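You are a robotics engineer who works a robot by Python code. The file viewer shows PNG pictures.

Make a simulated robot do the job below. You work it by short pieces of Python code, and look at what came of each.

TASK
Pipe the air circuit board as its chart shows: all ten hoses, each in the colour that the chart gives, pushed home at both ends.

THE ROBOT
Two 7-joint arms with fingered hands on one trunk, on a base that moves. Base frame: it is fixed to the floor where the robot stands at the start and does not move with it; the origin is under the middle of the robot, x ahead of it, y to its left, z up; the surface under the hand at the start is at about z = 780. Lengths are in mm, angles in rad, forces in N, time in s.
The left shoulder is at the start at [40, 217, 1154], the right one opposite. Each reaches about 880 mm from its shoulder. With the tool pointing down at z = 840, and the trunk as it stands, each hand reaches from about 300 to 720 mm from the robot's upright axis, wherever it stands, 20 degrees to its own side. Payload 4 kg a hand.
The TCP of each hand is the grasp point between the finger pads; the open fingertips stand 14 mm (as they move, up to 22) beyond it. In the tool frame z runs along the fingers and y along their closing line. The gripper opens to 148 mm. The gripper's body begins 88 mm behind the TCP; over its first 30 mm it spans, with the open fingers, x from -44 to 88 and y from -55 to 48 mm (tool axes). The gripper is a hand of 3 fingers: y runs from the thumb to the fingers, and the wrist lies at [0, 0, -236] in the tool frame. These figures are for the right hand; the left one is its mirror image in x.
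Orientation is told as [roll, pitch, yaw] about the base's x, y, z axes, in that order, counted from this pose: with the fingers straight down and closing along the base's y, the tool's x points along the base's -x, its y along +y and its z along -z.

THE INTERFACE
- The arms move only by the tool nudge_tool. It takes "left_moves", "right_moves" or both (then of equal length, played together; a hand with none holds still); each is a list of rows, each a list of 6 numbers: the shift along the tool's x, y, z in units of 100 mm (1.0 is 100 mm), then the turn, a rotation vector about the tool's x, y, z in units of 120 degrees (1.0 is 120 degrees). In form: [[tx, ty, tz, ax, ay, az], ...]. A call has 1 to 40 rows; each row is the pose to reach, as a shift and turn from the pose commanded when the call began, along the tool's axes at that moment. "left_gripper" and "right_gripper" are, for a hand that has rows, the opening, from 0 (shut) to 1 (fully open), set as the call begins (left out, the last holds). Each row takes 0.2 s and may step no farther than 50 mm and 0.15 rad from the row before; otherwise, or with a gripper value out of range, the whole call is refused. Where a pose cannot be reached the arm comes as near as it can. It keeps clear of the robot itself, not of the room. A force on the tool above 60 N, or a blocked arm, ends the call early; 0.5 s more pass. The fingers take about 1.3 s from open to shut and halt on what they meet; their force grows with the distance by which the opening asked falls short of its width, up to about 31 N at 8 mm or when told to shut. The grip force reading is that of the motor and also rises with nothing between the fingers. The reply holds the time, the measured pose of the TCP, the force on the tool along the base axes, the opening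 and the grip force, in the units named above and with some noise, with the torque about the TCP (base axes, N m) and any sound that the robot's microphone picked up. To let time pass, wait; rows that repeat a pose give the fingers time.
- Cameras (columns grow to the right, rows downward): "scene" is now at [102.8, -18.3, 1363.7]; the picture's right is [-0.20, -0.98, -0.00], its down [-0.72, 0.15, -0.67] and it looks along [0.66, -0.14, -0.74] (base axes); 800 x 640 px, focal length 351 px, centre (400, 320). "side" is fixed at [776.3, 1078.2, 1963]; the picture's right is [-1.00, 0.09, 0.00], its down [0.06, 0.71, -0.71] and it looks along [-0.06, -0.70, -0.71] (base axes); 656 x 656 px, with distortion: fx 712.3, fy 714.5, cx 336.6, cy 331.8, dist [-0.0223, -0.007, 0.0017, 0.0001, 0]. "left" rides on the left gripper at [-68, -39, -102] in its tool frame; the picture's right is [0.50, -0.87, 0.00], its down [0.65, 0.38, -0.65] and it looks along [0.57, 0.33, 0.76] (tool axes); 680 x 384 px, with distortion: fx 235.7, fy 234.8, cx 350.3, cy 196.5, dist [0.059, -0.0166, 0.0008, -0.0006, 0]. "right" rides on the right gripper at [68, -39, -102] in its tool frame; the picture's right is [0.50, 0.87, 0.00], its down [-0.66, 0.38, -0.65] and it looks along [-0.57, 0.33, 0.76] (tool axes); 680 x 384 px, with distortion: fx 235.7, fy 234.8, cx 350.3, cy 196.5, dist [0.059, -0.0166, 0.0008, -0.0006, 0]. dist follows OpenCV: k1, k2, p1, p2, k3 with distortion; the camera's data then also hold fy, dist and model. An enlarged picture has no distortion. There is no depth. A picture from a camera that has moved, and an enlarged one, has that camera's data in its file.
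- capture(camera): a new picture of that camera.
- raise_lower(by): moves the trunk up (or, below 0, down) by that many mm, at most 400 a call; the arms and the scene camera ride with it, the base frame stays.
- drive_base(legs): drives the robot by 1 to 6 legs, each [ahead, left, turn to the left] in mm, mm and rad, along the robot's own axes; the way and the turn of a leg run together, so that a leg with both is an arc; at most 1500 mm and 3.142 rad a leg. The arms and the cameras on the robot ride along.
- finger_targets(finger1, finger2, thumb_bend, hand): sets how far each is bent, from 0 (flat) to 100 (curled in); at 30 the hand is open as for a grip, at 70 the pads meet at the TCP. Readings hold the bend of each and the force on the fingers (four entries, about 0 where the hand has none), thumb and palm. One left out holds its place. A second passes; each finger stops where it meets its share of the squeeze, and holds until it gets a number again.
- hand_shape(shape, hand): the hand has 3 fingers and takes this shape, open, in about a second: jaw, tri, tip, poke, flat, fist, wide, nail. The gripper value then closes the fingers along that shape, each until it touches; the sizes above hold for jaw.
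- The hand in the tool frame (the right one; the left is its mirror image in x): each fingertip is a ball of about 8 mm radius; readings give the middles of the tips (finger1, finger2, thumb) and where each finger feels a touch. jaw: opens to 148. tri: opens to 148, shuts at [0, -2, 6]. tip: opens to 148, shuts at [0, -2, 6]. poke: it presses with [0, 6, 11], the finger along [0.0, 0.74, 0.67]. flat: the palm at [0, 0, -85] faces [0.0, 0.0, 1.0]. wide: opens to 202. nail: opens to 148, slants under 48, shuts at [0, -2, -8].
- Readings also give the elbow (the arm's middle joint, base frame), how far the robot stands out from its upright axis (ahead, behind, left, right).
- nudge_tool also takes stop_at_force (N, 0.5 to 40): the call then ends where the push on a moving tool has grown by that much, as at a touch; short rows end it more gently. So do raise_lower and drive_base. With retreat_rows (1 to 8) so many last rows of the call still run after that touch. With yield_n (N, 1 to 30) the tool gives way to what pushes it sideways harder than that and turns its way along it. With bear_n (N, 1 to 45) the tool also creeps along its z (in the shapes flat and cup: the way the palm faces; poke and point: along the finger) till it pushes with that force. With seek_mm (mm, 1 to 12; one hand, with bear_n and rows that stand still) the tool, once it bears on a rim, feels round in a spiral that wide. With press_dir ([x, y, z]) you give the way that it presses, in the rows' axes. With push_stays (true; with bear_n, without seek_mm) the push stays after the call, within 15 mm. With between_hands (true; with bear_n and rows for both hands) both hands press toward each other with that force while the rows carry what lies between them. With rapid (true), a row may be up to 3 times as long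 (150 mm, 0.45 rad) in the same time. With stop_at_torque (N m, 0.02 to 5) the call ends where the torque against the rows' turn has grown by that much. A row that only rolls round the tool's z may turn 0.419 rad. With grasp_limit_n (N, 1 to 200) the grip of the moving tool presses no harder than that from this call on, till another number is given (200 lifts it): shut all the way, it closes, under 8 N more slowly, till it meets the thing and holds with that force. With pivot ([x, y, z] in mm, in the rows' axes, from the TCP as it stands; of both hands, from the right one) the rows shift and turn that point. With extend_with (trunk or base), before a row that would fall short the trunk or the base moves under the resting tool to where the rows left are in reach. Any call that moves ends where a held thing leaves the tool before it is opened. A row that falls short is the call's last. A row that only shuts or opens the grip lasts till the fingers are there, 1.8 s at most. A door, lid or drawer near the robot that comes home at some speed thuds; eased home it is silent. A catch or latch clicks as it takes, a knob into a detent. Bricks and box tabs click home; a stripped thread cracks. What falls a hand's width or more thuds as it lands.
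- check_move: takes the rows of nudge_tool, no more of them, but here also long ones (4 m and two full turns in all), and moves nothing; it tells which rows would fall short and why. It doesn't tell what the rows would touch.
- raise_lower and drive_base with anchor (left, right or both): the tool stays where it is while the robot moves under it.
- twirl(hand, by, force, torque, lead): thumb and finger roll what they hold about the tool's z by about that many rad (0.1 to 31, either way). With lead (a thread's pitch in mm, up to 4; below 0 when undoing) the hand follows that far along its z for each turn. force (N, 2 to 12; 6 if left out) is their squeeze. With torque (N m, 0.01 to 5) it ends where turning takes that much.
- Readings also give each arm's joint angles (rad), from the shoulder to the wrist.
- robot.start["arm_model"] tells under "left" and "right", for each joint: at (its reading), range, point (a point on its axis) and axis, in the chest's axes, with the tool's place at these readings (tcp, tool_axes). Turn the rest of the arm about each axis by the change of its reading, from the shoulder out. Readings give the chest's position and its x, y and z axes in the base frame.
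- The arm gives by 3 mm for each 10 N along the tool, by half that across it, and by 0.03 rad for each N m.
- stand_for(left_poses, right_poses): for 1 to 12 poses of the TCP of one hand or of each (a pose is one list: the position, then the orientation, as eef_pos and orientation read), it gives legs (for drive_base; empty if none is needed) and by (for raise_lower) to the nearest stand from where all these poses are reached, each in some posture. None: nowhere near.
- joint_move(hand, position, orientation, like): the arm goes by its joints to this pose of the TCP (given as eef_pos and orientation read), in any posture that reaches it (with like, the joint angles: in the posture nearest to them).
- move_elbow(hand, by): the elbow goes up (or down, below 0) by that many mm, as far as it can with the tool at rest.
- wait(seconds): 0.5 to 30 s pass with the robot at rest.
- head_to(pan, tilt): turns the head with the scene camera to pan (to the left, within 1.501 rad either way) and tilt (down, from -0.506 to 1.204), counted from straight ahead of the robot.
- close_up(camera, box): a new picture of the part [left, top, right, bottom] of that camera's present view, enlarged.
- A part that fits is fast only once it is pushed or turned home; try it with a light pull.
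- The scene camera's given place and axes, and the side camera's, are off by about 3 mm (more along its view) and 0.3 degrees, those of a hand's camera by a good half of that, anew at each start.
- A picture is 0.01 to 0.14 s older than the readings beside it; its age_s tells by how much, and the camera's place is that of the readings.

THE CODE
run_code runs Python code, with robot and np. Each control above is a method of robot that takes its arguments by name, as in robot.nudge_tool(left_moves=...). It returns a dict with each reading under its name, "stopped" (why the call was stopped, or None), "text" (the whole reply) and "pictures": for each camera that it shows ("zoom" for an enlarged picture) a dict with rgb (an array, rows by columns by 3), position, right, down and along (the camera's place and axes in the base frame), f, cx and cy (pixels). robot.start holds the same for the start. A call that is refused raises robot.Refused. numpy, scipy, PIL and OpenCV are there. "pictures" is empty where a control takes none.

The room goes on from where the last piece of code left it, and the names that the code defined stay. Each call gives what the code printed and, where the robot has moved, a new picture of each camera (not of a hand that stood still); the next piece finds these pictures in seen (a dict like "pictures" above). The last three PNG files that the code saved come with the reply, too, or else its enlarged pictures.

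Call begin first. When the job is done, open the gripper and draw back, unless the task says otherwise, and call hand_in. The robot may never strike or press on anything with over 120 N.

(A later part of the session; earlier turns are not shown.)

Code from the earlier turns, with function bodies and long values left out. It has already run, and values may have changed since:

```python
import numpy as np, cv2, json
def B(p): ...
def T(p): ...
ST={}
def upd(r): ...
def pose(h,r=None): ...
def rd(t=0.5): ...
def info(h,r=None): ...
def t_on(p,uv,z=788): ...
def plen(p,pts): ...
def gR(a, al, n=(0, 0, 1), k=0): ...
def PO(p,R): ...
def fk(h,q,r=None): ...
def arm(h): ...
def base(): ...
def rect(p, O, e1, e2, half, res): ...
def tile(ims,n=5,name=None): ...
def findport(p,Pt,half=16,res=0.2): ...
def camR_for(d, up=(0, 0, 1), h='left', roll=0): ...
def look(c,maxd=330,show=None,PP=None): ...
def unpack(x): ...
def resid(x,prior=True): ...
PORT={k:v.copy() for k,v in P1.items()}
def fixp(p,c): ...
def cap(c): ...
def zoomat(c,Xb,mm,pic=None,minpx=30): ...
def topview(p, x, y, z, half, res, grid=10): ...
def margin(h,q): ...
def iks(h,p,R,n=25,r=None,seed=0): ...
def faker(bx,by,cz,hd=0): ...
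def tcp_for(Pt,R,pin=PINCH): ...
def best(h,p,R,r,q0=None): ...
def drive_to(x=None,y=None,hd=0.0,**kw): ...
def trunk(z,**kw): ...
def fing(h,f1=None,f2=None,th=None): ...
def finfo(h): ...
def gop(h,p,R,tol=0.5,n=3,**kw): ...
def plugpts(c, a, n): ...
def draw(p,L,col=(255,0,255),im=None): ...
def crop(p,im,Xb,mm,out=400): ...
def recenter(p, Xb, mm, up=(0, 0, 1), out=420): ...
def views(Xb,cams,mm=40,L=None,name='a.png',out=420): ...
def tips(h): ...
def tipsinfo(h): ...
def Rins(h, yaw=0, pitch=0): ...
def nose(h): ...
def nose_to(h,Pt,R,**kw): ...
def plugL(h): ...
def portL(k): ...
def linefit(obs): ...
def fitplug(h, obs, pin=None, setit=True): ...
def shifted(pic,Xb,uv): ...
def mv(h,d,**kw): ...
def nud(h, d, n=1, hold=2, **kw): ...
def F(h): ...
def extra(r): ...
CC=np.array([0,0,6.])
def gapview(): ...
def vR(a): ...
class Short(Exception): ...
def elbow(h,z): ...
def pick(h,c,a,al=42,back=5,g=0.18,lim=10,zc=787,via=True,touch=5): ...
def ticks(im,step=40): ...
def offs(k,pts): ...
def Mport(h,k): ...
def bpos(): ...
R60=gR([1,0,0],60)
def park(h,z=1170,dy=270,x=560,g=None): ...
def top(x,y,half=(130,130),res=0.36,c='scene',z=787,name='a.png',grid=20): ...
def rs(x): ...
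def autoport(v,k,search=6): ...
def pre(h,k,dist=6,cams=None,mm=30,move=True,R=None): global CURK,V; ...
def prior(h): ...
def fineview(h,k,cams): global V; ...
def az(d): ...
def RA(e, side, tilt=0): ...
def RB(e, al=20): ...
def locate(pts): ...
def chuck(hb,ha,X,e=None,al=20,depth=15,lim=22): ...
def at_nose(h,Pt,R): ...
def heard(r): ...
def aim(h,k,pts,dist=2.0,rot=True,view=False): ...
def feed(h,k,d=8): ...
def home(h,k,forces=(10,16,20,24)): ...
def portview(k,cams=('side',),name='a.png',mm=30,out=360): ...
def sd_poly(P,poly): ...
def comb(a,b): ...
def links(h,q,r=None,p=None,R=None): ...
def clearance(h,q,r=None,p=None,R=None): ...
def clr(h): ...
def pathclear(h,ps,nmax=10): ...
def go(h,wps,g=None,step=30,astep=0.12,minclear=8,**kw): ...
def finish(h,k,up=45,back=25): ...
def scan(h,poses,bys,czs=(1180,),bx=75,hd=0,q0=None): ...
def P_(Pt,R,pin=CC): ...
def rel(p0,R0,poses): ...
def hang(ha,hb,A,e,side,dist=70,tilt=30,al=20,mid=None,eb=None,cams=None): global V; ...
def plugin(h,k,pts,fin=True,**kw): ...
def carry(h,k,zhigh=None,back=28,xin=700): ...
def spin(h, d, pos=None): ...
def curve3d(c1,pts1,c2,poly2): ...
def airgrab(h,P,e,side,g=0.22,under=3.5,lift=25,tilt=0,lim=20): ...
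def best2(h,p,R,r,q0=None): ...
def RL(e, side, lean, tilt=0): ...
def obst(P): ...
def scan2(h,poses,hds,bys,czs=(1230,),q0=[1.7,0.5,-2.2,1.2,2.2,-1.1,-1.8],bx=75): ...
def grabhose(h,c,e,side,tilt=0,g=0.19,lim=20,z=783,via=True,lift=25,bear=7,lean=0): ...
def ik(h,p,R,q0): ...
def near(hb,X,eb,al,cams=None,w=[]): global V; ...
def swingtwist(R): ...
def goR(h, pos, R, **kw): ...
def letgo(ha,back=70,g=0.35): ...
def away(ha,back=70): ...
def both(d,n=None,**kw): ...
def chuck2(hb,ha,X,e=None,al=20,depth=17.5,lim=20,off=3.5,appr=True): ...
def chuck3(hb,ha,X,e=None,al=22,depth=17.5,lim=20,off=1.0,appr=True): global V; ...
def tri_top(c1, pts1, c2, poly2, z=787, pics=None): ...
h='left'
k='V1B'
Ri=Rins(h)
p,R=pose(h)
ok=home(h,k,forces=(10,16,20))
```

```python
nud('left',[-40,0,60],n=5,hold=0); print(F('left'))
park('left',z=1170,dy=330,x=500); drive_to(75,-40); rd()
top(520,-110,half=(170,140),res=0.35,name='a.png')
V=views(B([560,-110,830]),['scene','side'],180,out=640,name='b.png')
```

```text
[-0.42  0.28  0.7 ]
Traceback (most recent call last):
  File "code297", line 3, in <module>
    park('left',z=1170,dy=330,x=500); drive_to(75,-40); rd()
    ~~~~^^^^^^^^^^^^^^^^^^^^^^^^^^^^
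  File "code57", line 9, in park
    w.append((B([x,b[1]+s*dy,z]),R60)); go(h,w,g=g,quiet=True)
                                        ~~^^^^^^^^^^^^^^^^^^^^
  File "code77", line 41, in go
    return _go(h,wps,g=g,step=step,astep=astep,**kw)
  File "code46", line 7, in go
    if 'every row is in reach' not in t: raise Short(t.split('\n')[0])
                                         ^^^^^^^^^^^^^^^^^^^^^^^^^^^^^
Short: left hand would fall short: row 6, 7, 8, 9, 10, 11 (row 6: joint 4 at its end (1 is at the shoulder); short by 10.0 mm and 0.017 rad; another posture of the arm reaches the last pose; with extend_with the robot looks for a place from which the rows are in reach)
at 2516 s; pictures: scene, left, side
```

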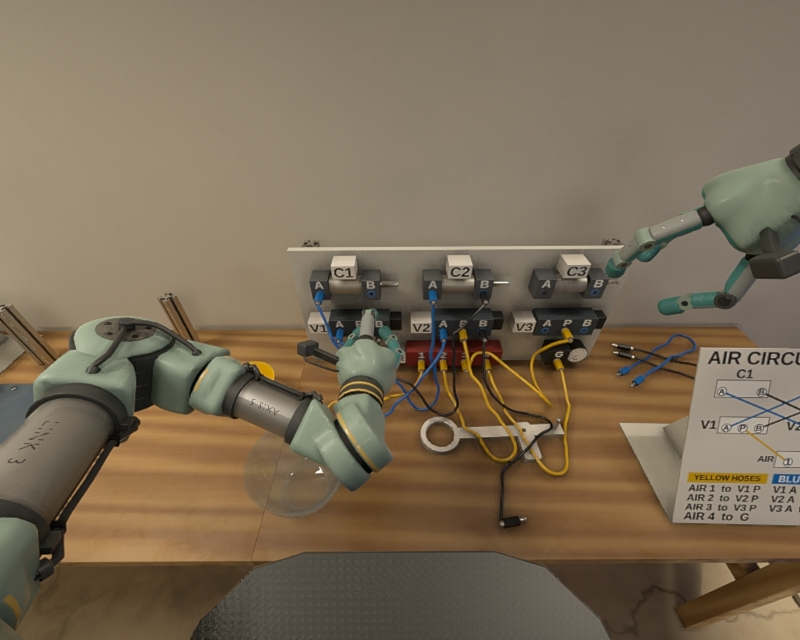

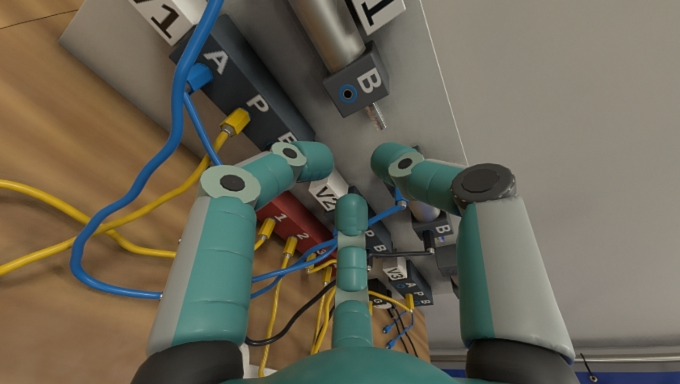

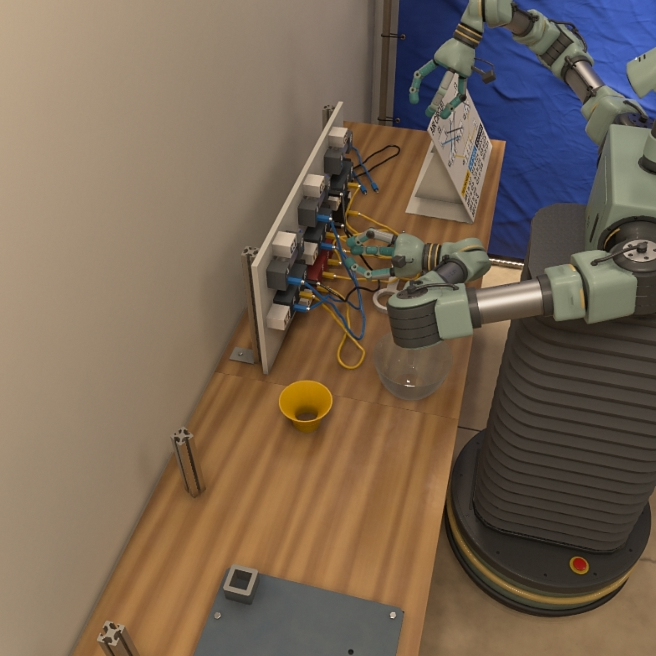

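```python
go('left',[(B([620,170,1080]),R60),(B([560,400,1150]),R60)],quiet=True); drive_to(75,-40); rd()
top(520,-110,half=(170,140),res=0.35,name='a.png')
V=views(B([560,-110,830]),['scene','side'],180,out=640,name='b.png')
```

```text
base [ 77.5 -42.2] -0.001 chest z 1209.8
at 2522 s; pictures: scene, right, left, side, a.png, b.png
```

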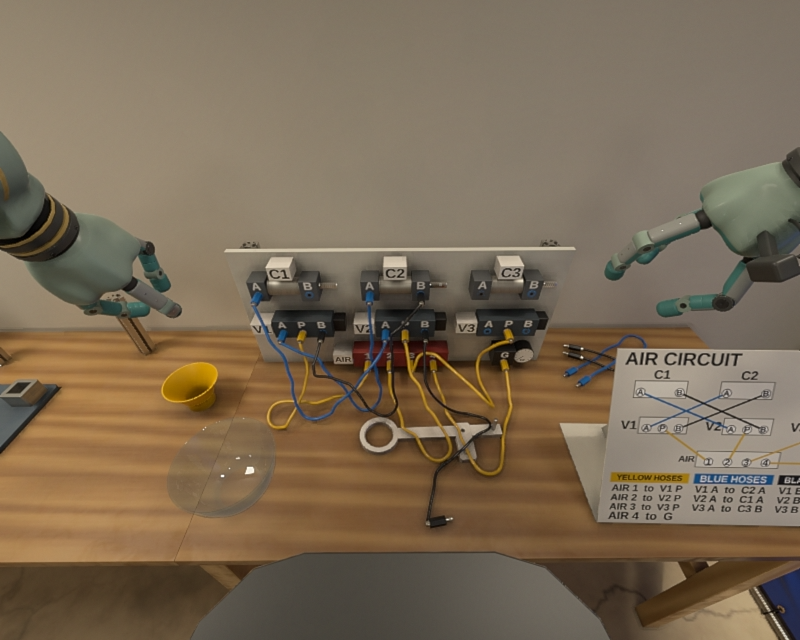

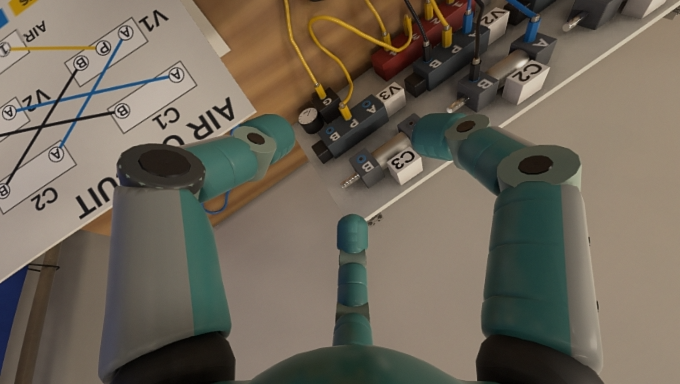

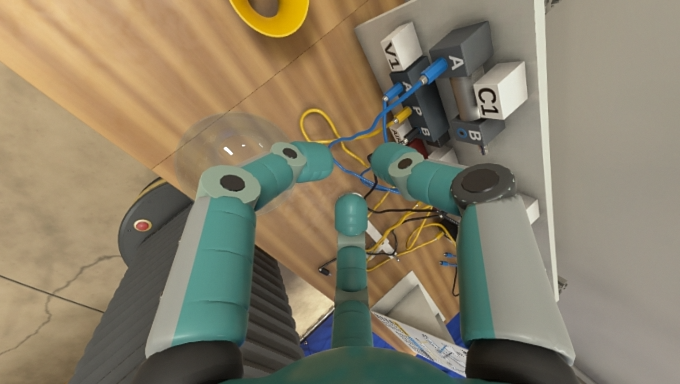

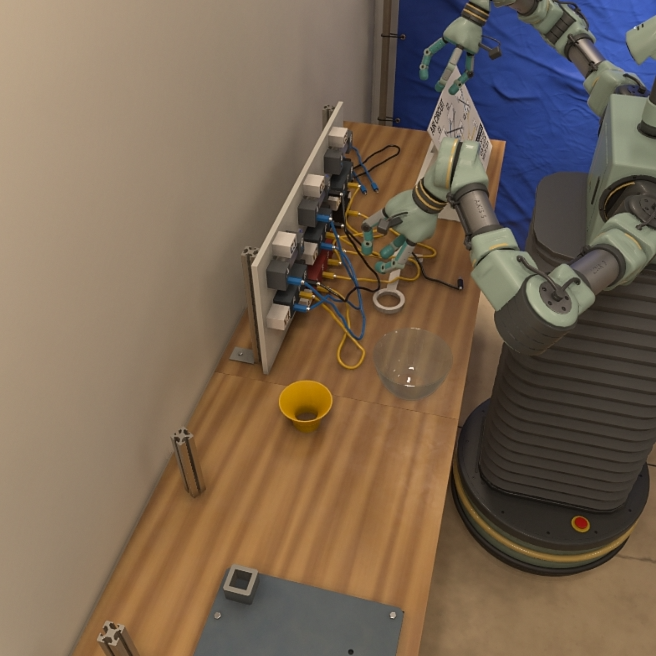

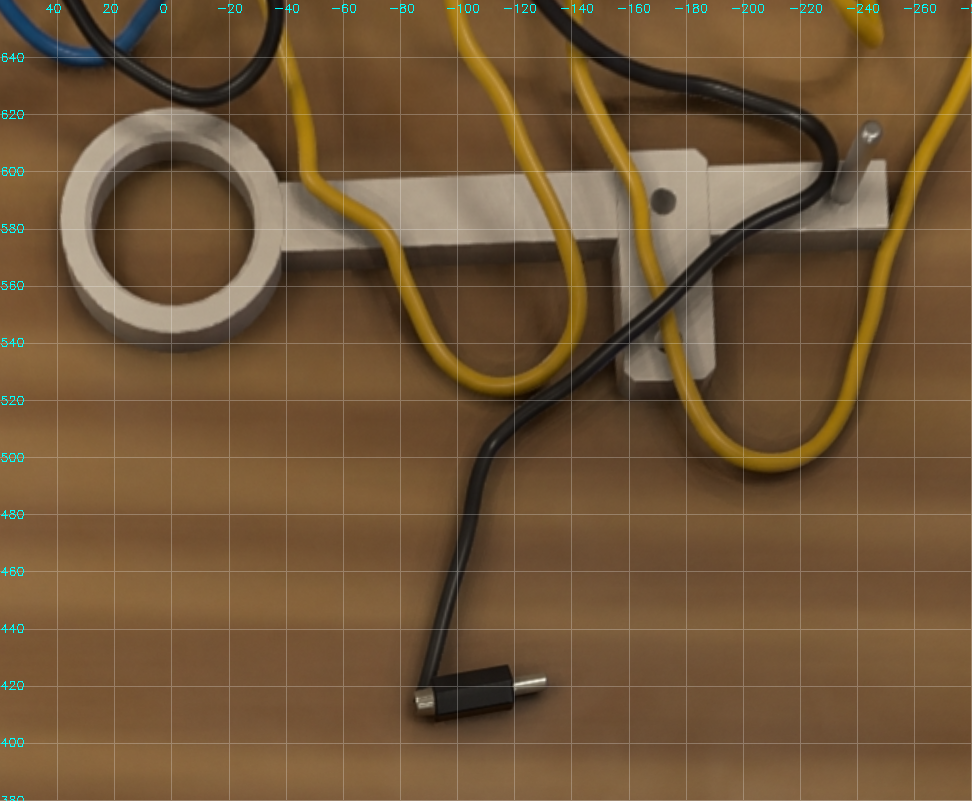

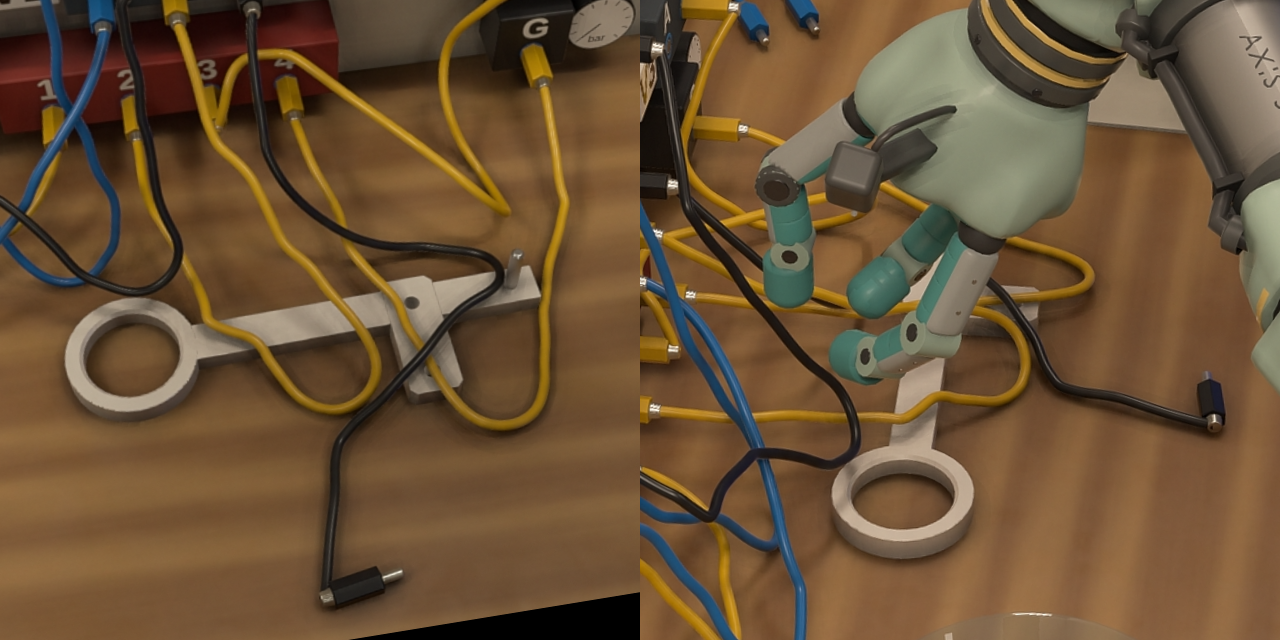

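```python
R=RA(167,1); P=np.array([480,-105,0.])
goR('right',[480,-150,1060],R,g=0.19)
go('right',[(tcp_for(P+[0,0,890],R,CC),R)],quiet=True); arm('right'); clr('right'); rd()
top(470,-105,half=(60,70),res=0.25,c='right',grid=10)
```

```text
right q [1.318, 0.428, -1.527, 2.018, 1.981, -1.969, 0.876] elbow [ 450. -381. 1128.] wrist [ 477. -103. 1132.]
right clear {}
at 2528 s; pictures: scene, right, side, a.png
```

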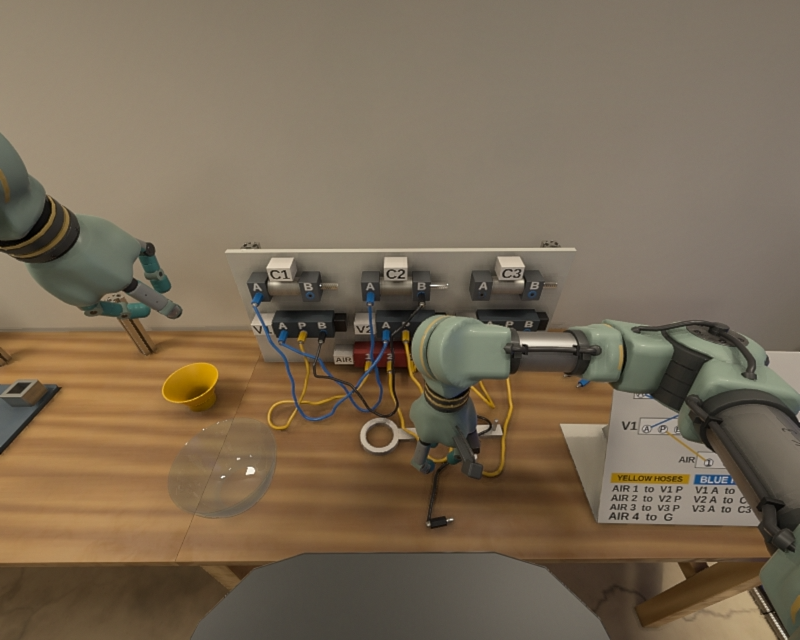

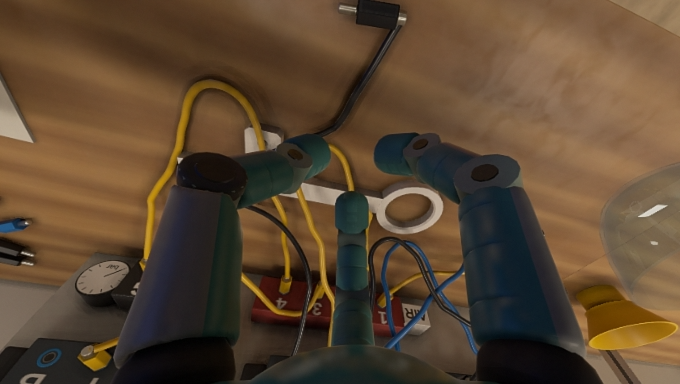

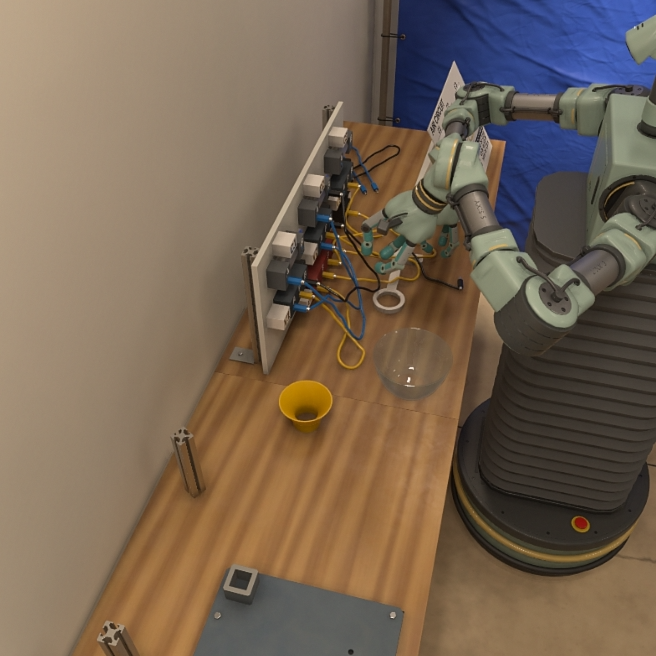

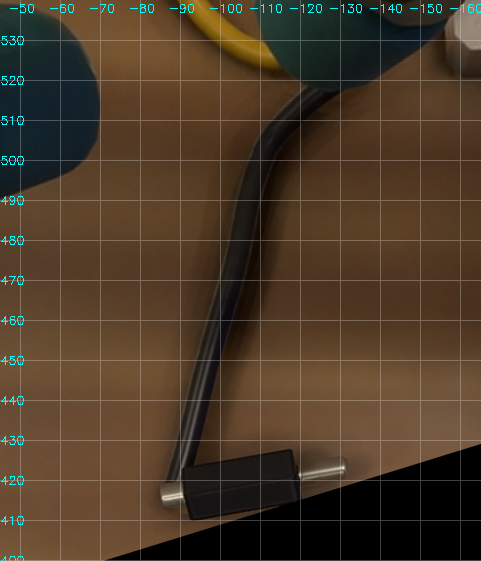

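```python
elbow('right',1240)
grabhose('right',(484,-106),168,1,via=False,lift=40)
go('right',[(B([490,-90,920]),RA(160,1)),(B([510,-40,1010]),RA(125,1,15)),(B([530,10,1090]),RA(98,1,30))],step=15,astep=0.07,quiet=True); arm('right')
drive_to(75,60,anchor='right'); rd(1)
A=T(pose('right')[0]); V=views(B(A+[0,70,-10]),['right','scene','side'],90,out=400)
```

```text
right q [1.686, 0.36, -2.005, 2.014, 1.888, -1.377, 0.688] elbow [ 466. -361. 1243.] wrist [ 478. -105. 1132.]
right clear {}
down: tips [[466.9, -92.9, 789.0], [504.5, -99.5, 789.0], [479.0, -128.1, 789.3]] F [-0.3 -1.1  5.1] [3.7, 2.5, 0.0, 0.0, 0.7, 0.0]
shut z [788.8 788.4 788.6] [-0.1  0.9  7.7]
right clear {}
tips [[7.7, 4.8, 5.9], [-9.0, 5.5, 7.3], [-0.2, -6.7, 6.9]] w 0.1 None
right q [1.96, 0.37, -1.855, 1.763, 2.442, -1.052, 1.337] elbow [ 445. -361. 1342.] wrist [ 544. -103. 1297.]
base [74.7 58. ] 0.001 chest z 1216.1
at 2550 s; pictures: scene, right, left, side, a.png
```

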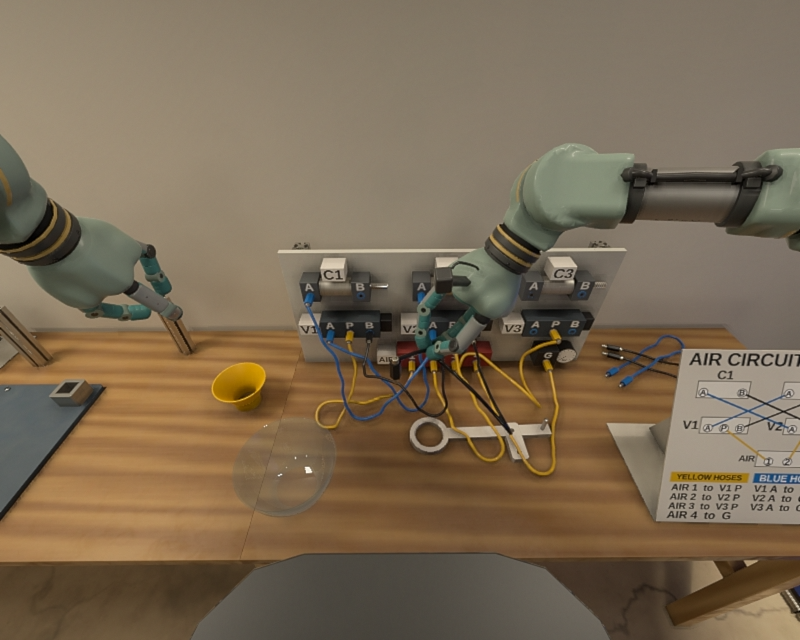

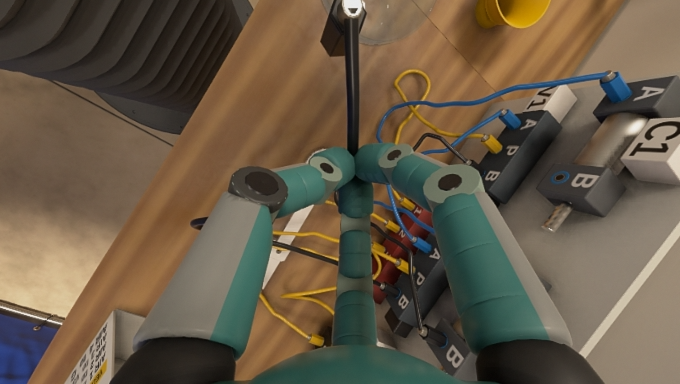

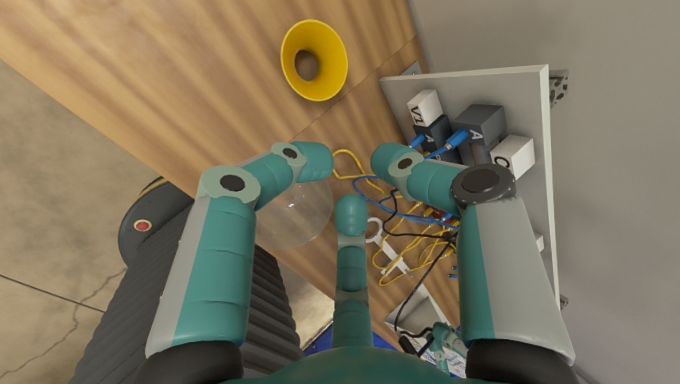

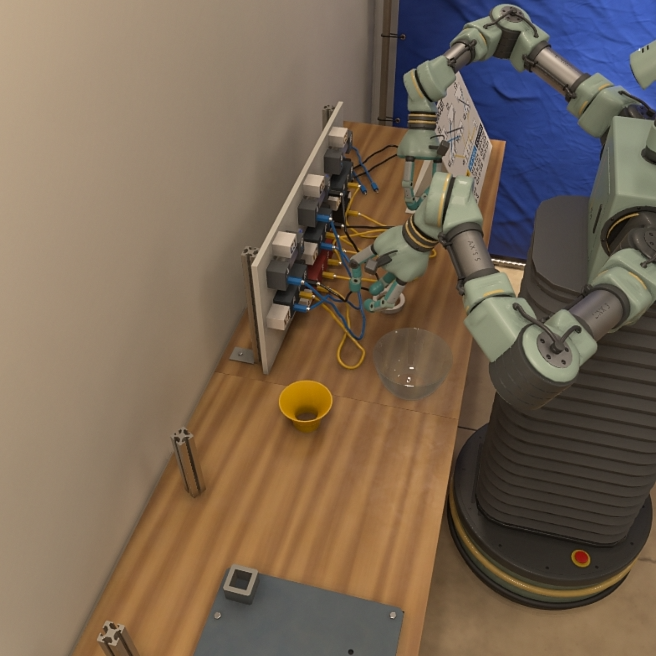

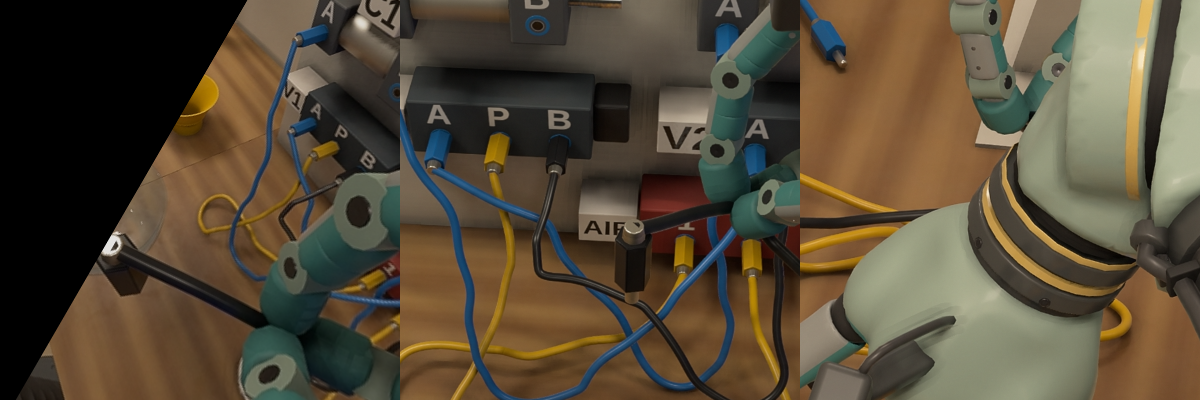

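```python
X=locate({'right':[((113,242),0)],'scene':[((234,228),0),((232,301),45.5)]})
d=X-A; e=np.degrees(np.arctan2(d[1],d[0])); print(e,d); e=min(e,115)
goR('left',X+az(e)*140+[0,0,40],RB(e,22),g=0.36)
near('left',X,e,22,cams=['left','scene','right'])
```

```text
ferrule top [ 490.42   63.32 1107.05] res 0.6
127.63861192106366 [-41.36  53.63  16.45]
left q [2.073, 0.716, -1.71, 2.286, 2.194, -1.319, 0.803] elbow [ 376.  494. 1353.] wrist [ 416.  218. 1339.]
at 2558 s; pictures: scene, left, side, a.png
```

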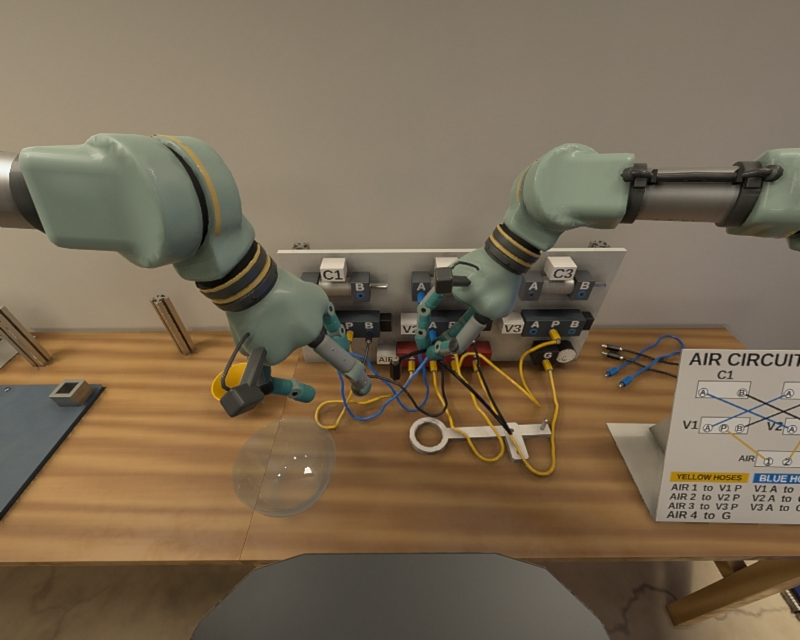

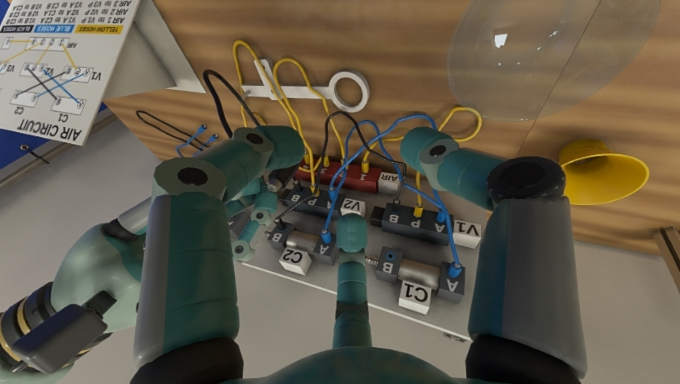

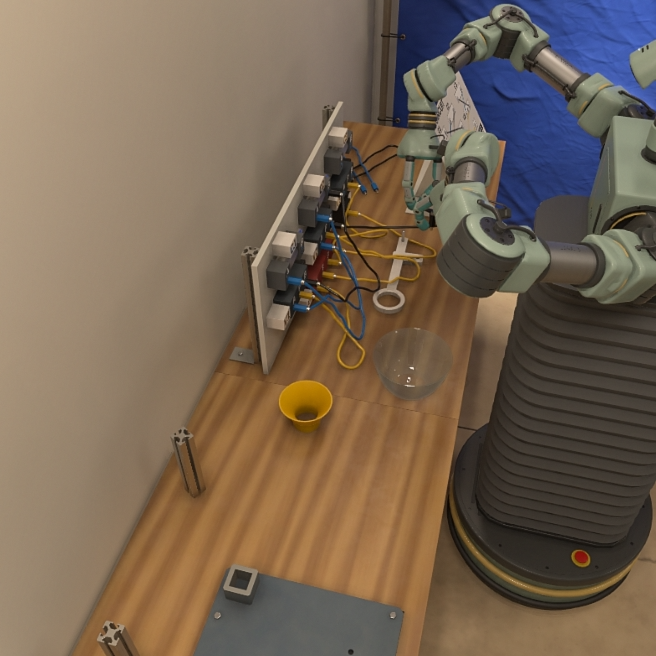

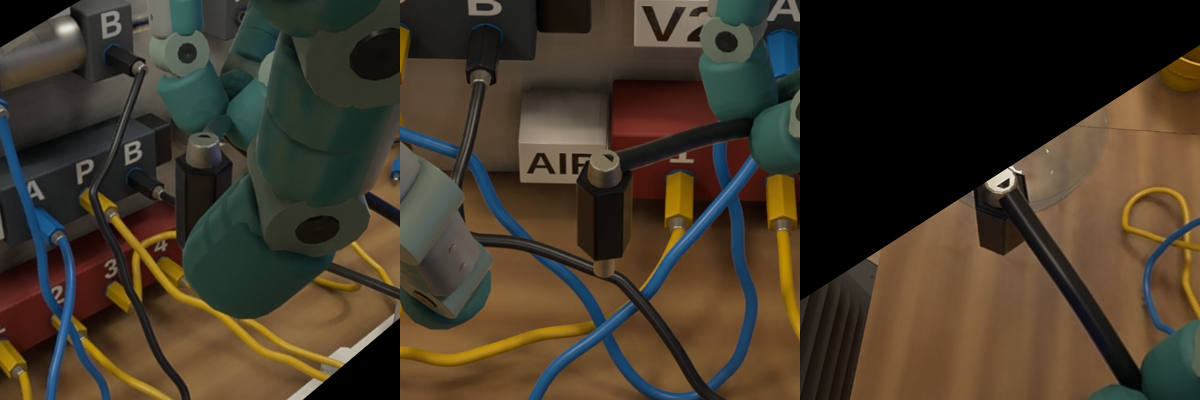

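```python
X=locate({'left':[((204,139),0)],'scene':[((204,161),0),((204,272),45.5)],'right':[((202,181),0)]})
chuck3('left','right',X,e=120)
```

```text
ferrule top [ 490.51   61.58 1108.37] res 1.6
hose azimuth 120 dist 67.0 dz 18.0
left bend [68.0, 68.0, 68.0] tips [[-11.5, 5.9, 5.8], [10.9, 5.3, 6.4], [-0.5, -13.7, 6.4]] ff [5.9, 6.1, 0.0, 0.0, 3.8, 0.0] gf 8.2 [('left_touch', [[-6.7, 2.5, 5.1], [6.2, 1.9, 4.6], [-0.7, -7.9, 7.6]])]
left bend [68.0, 68.0, 67.0] tips [[-10.1, 6.0, 5.3], [9.2, 5.2, 4.8], [-0.1, -12.2, 4.8]] ff [19.2, 18.9, 0.0, 0.0, 16.4, 0.0] gf 19.7 [('left_touch', [[-6.7, 4.3, 5.6], [6.1, 3.0, 5.6], [0.4, -6.7, 7.2]])]
at 2569 s; pictures: scene, left, side, a.png
```

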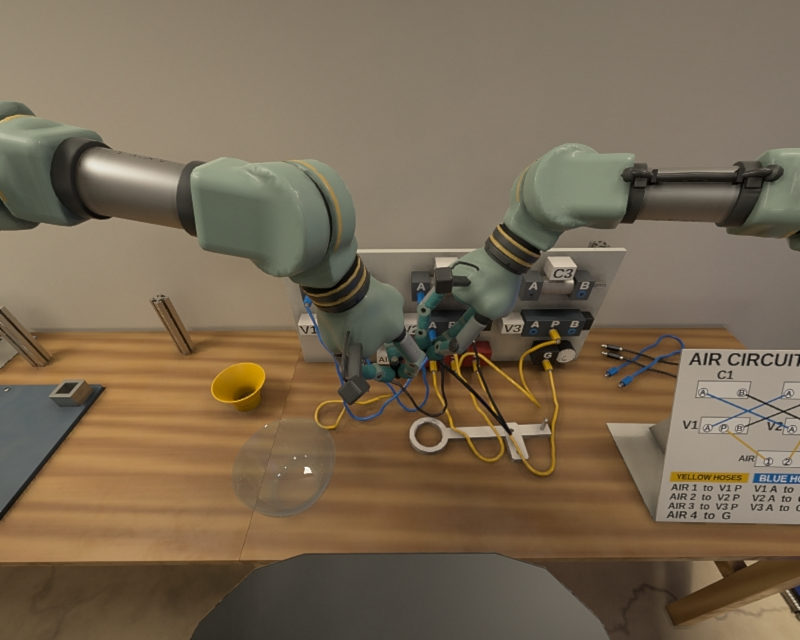

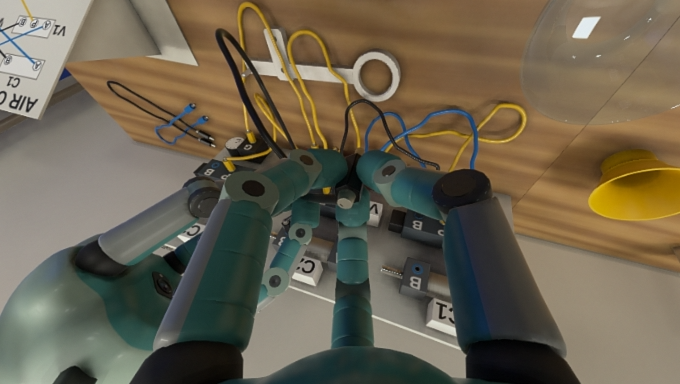

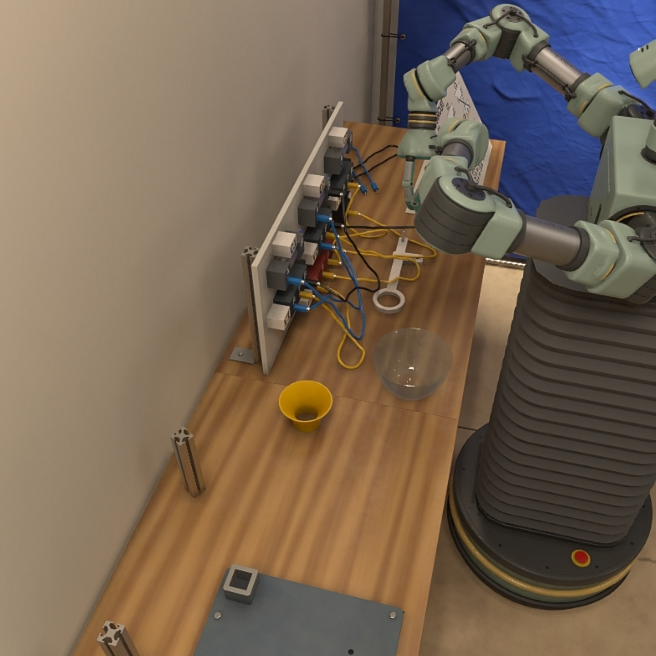

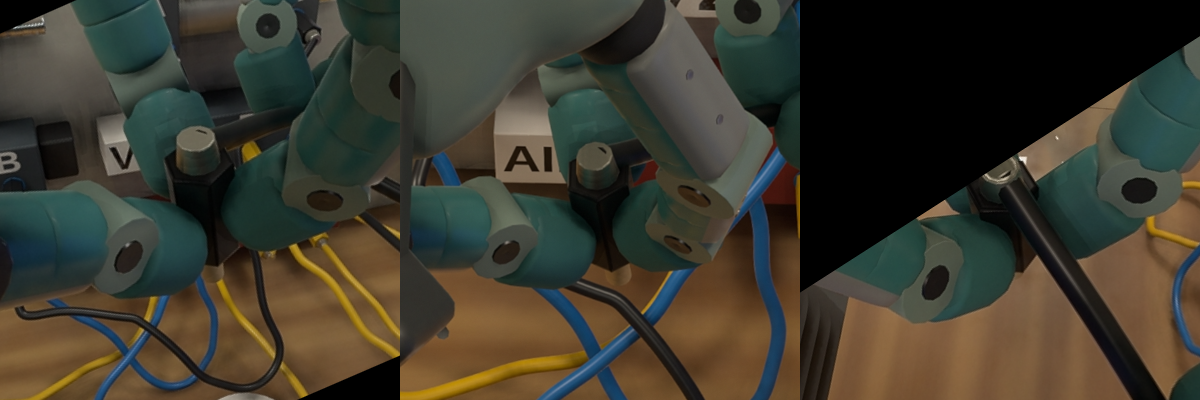

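```python
fitplug('left',[(V['left'],(195,137),46),(V['left'],(214,274),0.4),(V['scene'],(220,281),0.4),(V['scene'],(194,155),46),(V['right'],(200,170),46)])
nud('right',[0,0,0],hold=5,right_gripper=0.28); p,R=pose('right'); go('right',[(p-R[:,2]*45+B([10,-15,0]),R)],step=10,quiet=True); nud('right',[0,0,0],hold=4,right_gripper=0.45); rd()
```

```text
nose [ 1.33 -5.77 34.49] ax [-0.02 -0.25  0.97] world [ 493.03   56.74 1063.25] [ 0.05 -0.12 -0.99] res 1.06
at 2575 s; pictures: scene, right, side
```

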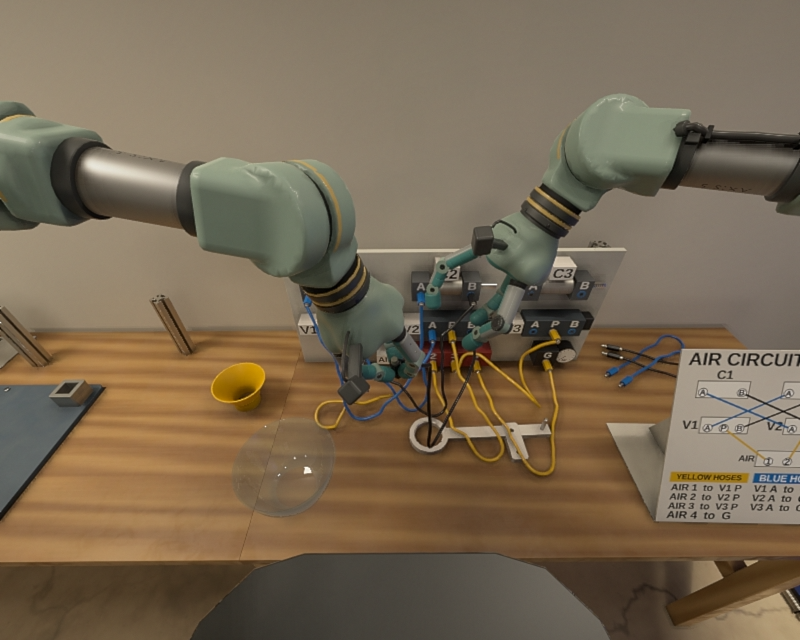

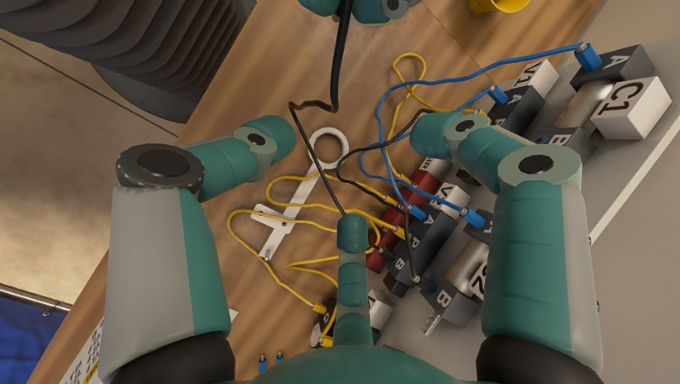

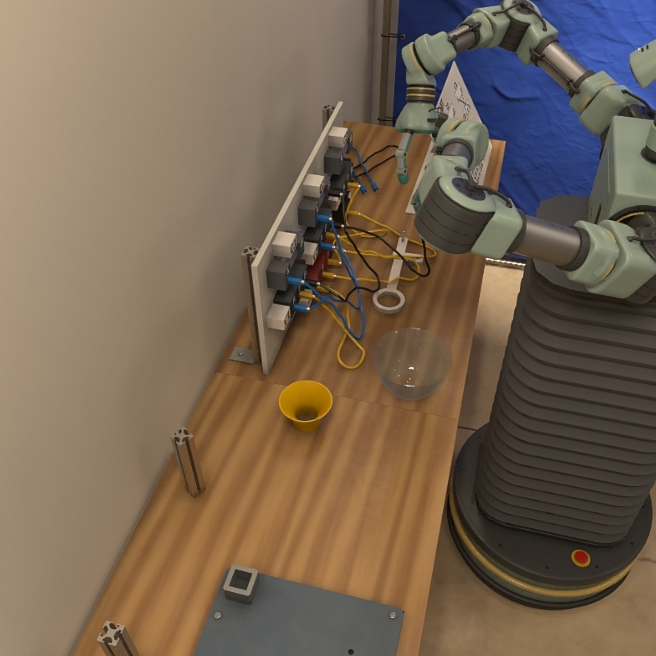

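```python
away('right',back=15)
h='left';k='C1B'
drive_to(75,85,anchor='left')
carry(h,k); finfo(h); pre(h,k,7,cams=[h,'side'])
```

```text
base [72.1 83.7] 0.004 chest z 1214.2
left q [1.702, 0.251, -2.215, 2.026, 0.773, -1.93, -0.311] elbow [ 473.  367. 1242.] wrist [ 454.  140. 1080.]
left clear {}
left bend [68.0, 68.0, 67.0] tips [[-10.1, 6.0, 5.3], [10.8, 4.6, 5.3], [0.1, -10.6, 5.4]] ff [18.6, 19.2, 0.1, 0.0, 18.1, 0.0] gf 19.9 [('left_touch', [[-6.3, 4.9, 4.8], [7.1, 2.8, 5.3], [0.0, -6.9, 5.7]])]
left port shift [-1. 18.] 0.94 left port [136. 186.] nose [164. 210.] crimp [386. 355.]
side port [ 46. 198.] nose [103. 214.] crimp [455. 282.]
at 2590 s; pictures: scene, right, left, side, a.png
```

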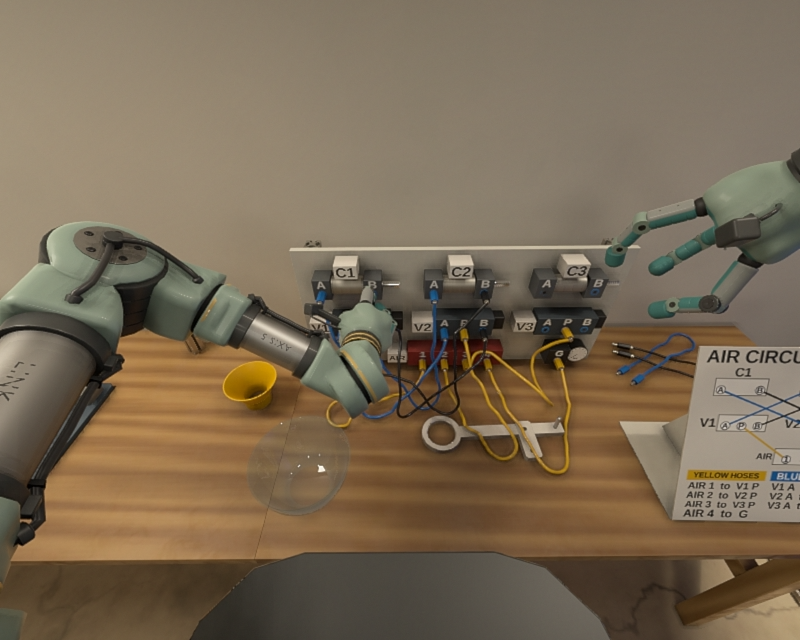

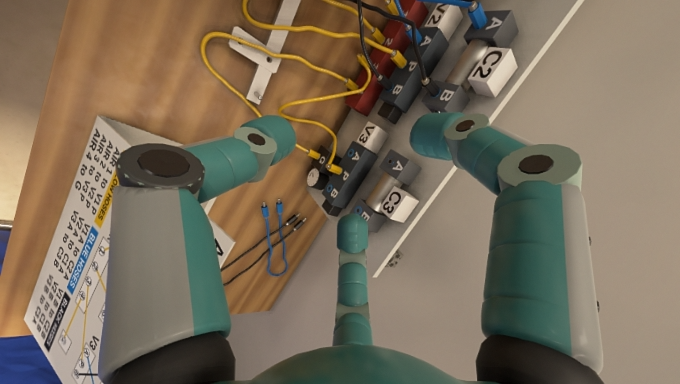

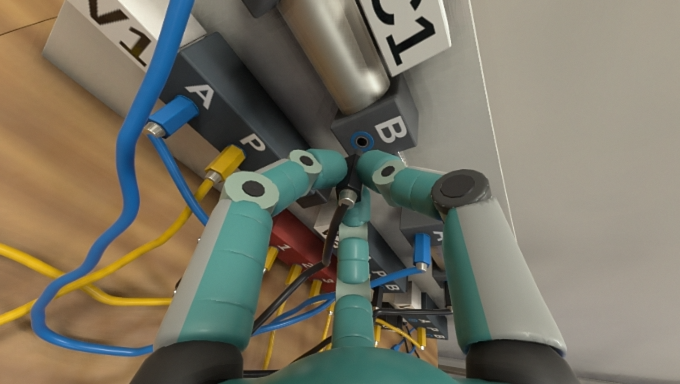

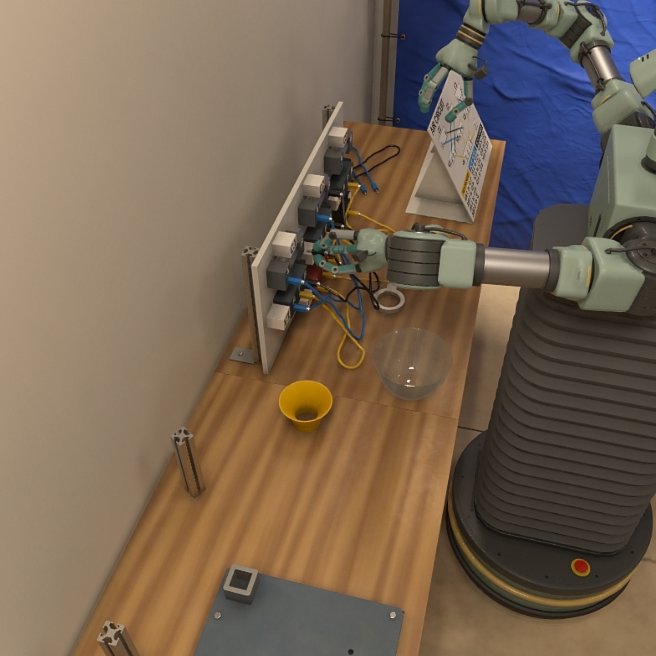

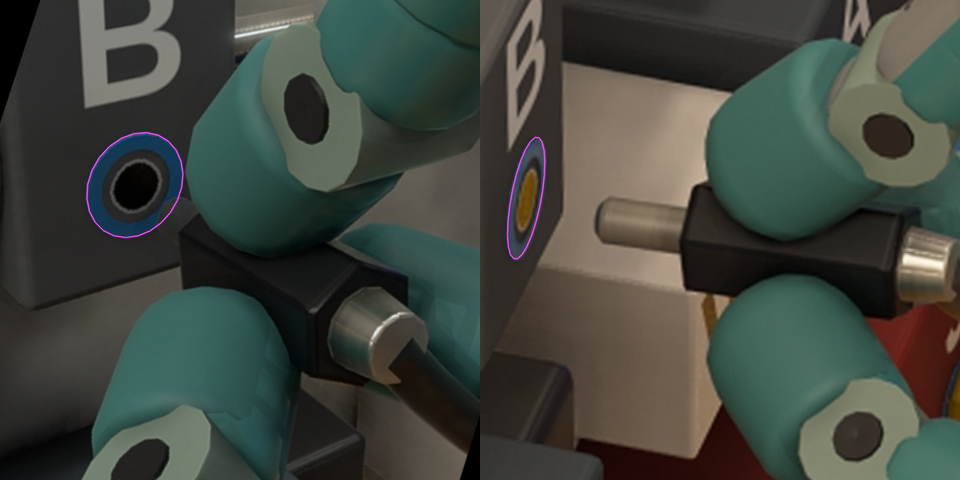

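```python
ok=plugin(h,k,{h:[((176,219),0.4),((398,348),46)],'side':[((120,220),0.4),((206,231),12),((473,270),46)]})
if ok: portview(k,('side',h))
```

```text
nose [ 1.75 -4.72 32.89] ax [-0.02 -0.2   0.98] world [ 738.87  132.69 1014.74] [ 1.   -0.   -0.05] res 0.38
tool z [ 0.98 -0.02 -0.2 ]
left clear {}
feed [ 5.1 -1.1  0.4] F [-3.2 -0.5 -0.7] None []
10 [ 3.7 -0.2 -0.5] [-6.3 -1.  -0.8] [-0.04  0.   -0.01] None []
16 [10.8  0.2  0.4] [-11.5  -0.3  -0.8] [ 0.01 -0.02  0.03] None ['heard: snap']
snap True
pull [ 5.5 -2.4 -2.6]
held True F after [-0.  -0.2  0.2]
at 2605 s; pictures: scene, left, side, a.png
```

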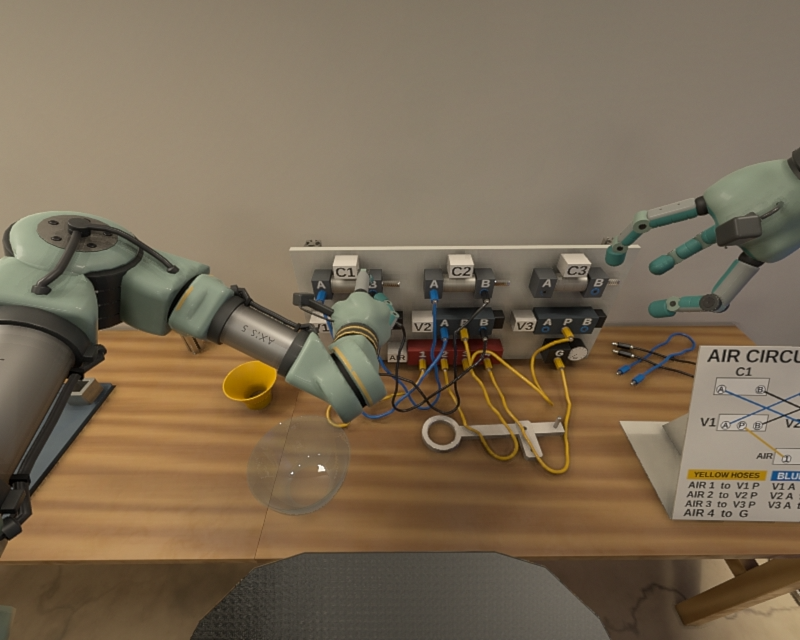

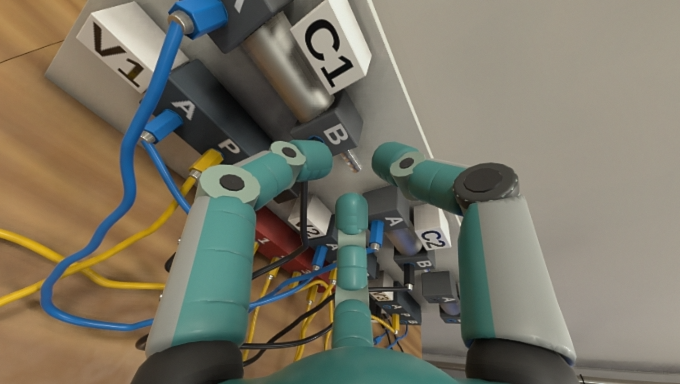

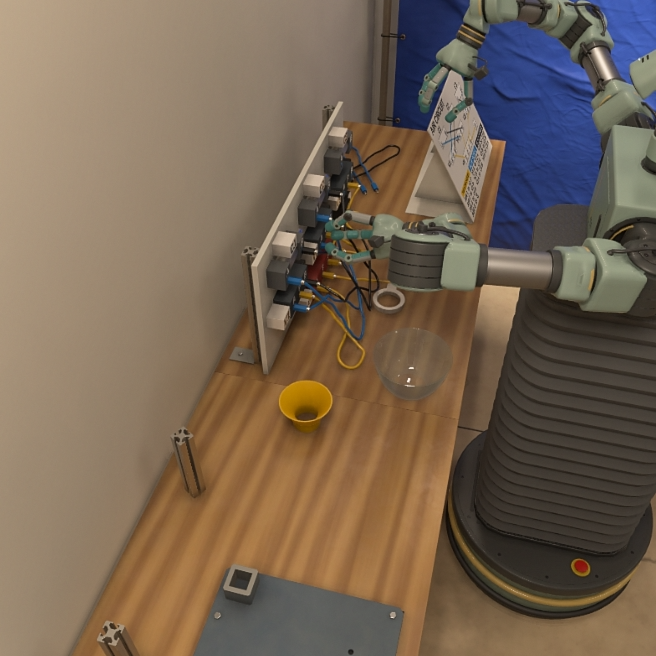

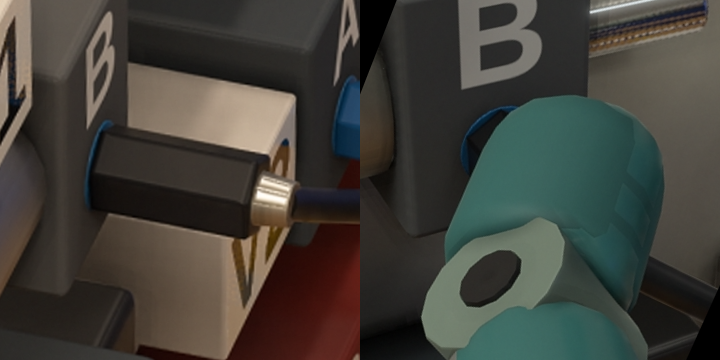

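```python
nud('left',[-15,0,20],n=2,hold=0)
go('left',[(B([620,190,1130]),R60),(B([520,400,1170]),R60)],quiet=True)
trunk(1235); arm('right'); info('right')
drive_to(72,-150)
drive_to(72,-150,hd=0.8); 
upd(robot.head_to(pan=-0.8,tilt=0.7))
drive_to(72,-560,hd=0.8); arm('right'); info('right'); rd()
```

```text
right q [2.271, 1.196, -1.824, 1.934, 2.431, -1.58, 1.089] elbow [ 240. -460. 1334.] wrist [ 450. -298. 1422.]
right T [ 539.3 -215.7 1214.7] z [ 0.36  0.36 -0.86] y [0.91 0.06 0.4 ] F [-0.6  0.1 -0.2] w 66.5 gf 0.1 stop None
base [  70.6 -149. ] -0.002 chest z 1233.0
base [  70.9 -147.7] 0.81 chest z 1232.7
base [  79.4 -554.3] 0.815 chest z 1234.2
right q [2.272, 1.194, -1.824, 1.93, 2.436, -1.583, 1.089] elbow [ 585. -807. 1334.] wrist [ 613. -543. 1423.]
right T [ 616.2 -421.7 1216.6] z [-0.01  0.5  -0.86] y [0.58 0.7  0.4 ] F [-0.5 -0.1 -1.1] w 66.5 gf 0.0 stop None
at 2621 s; pictures: scene, right, left, side
```

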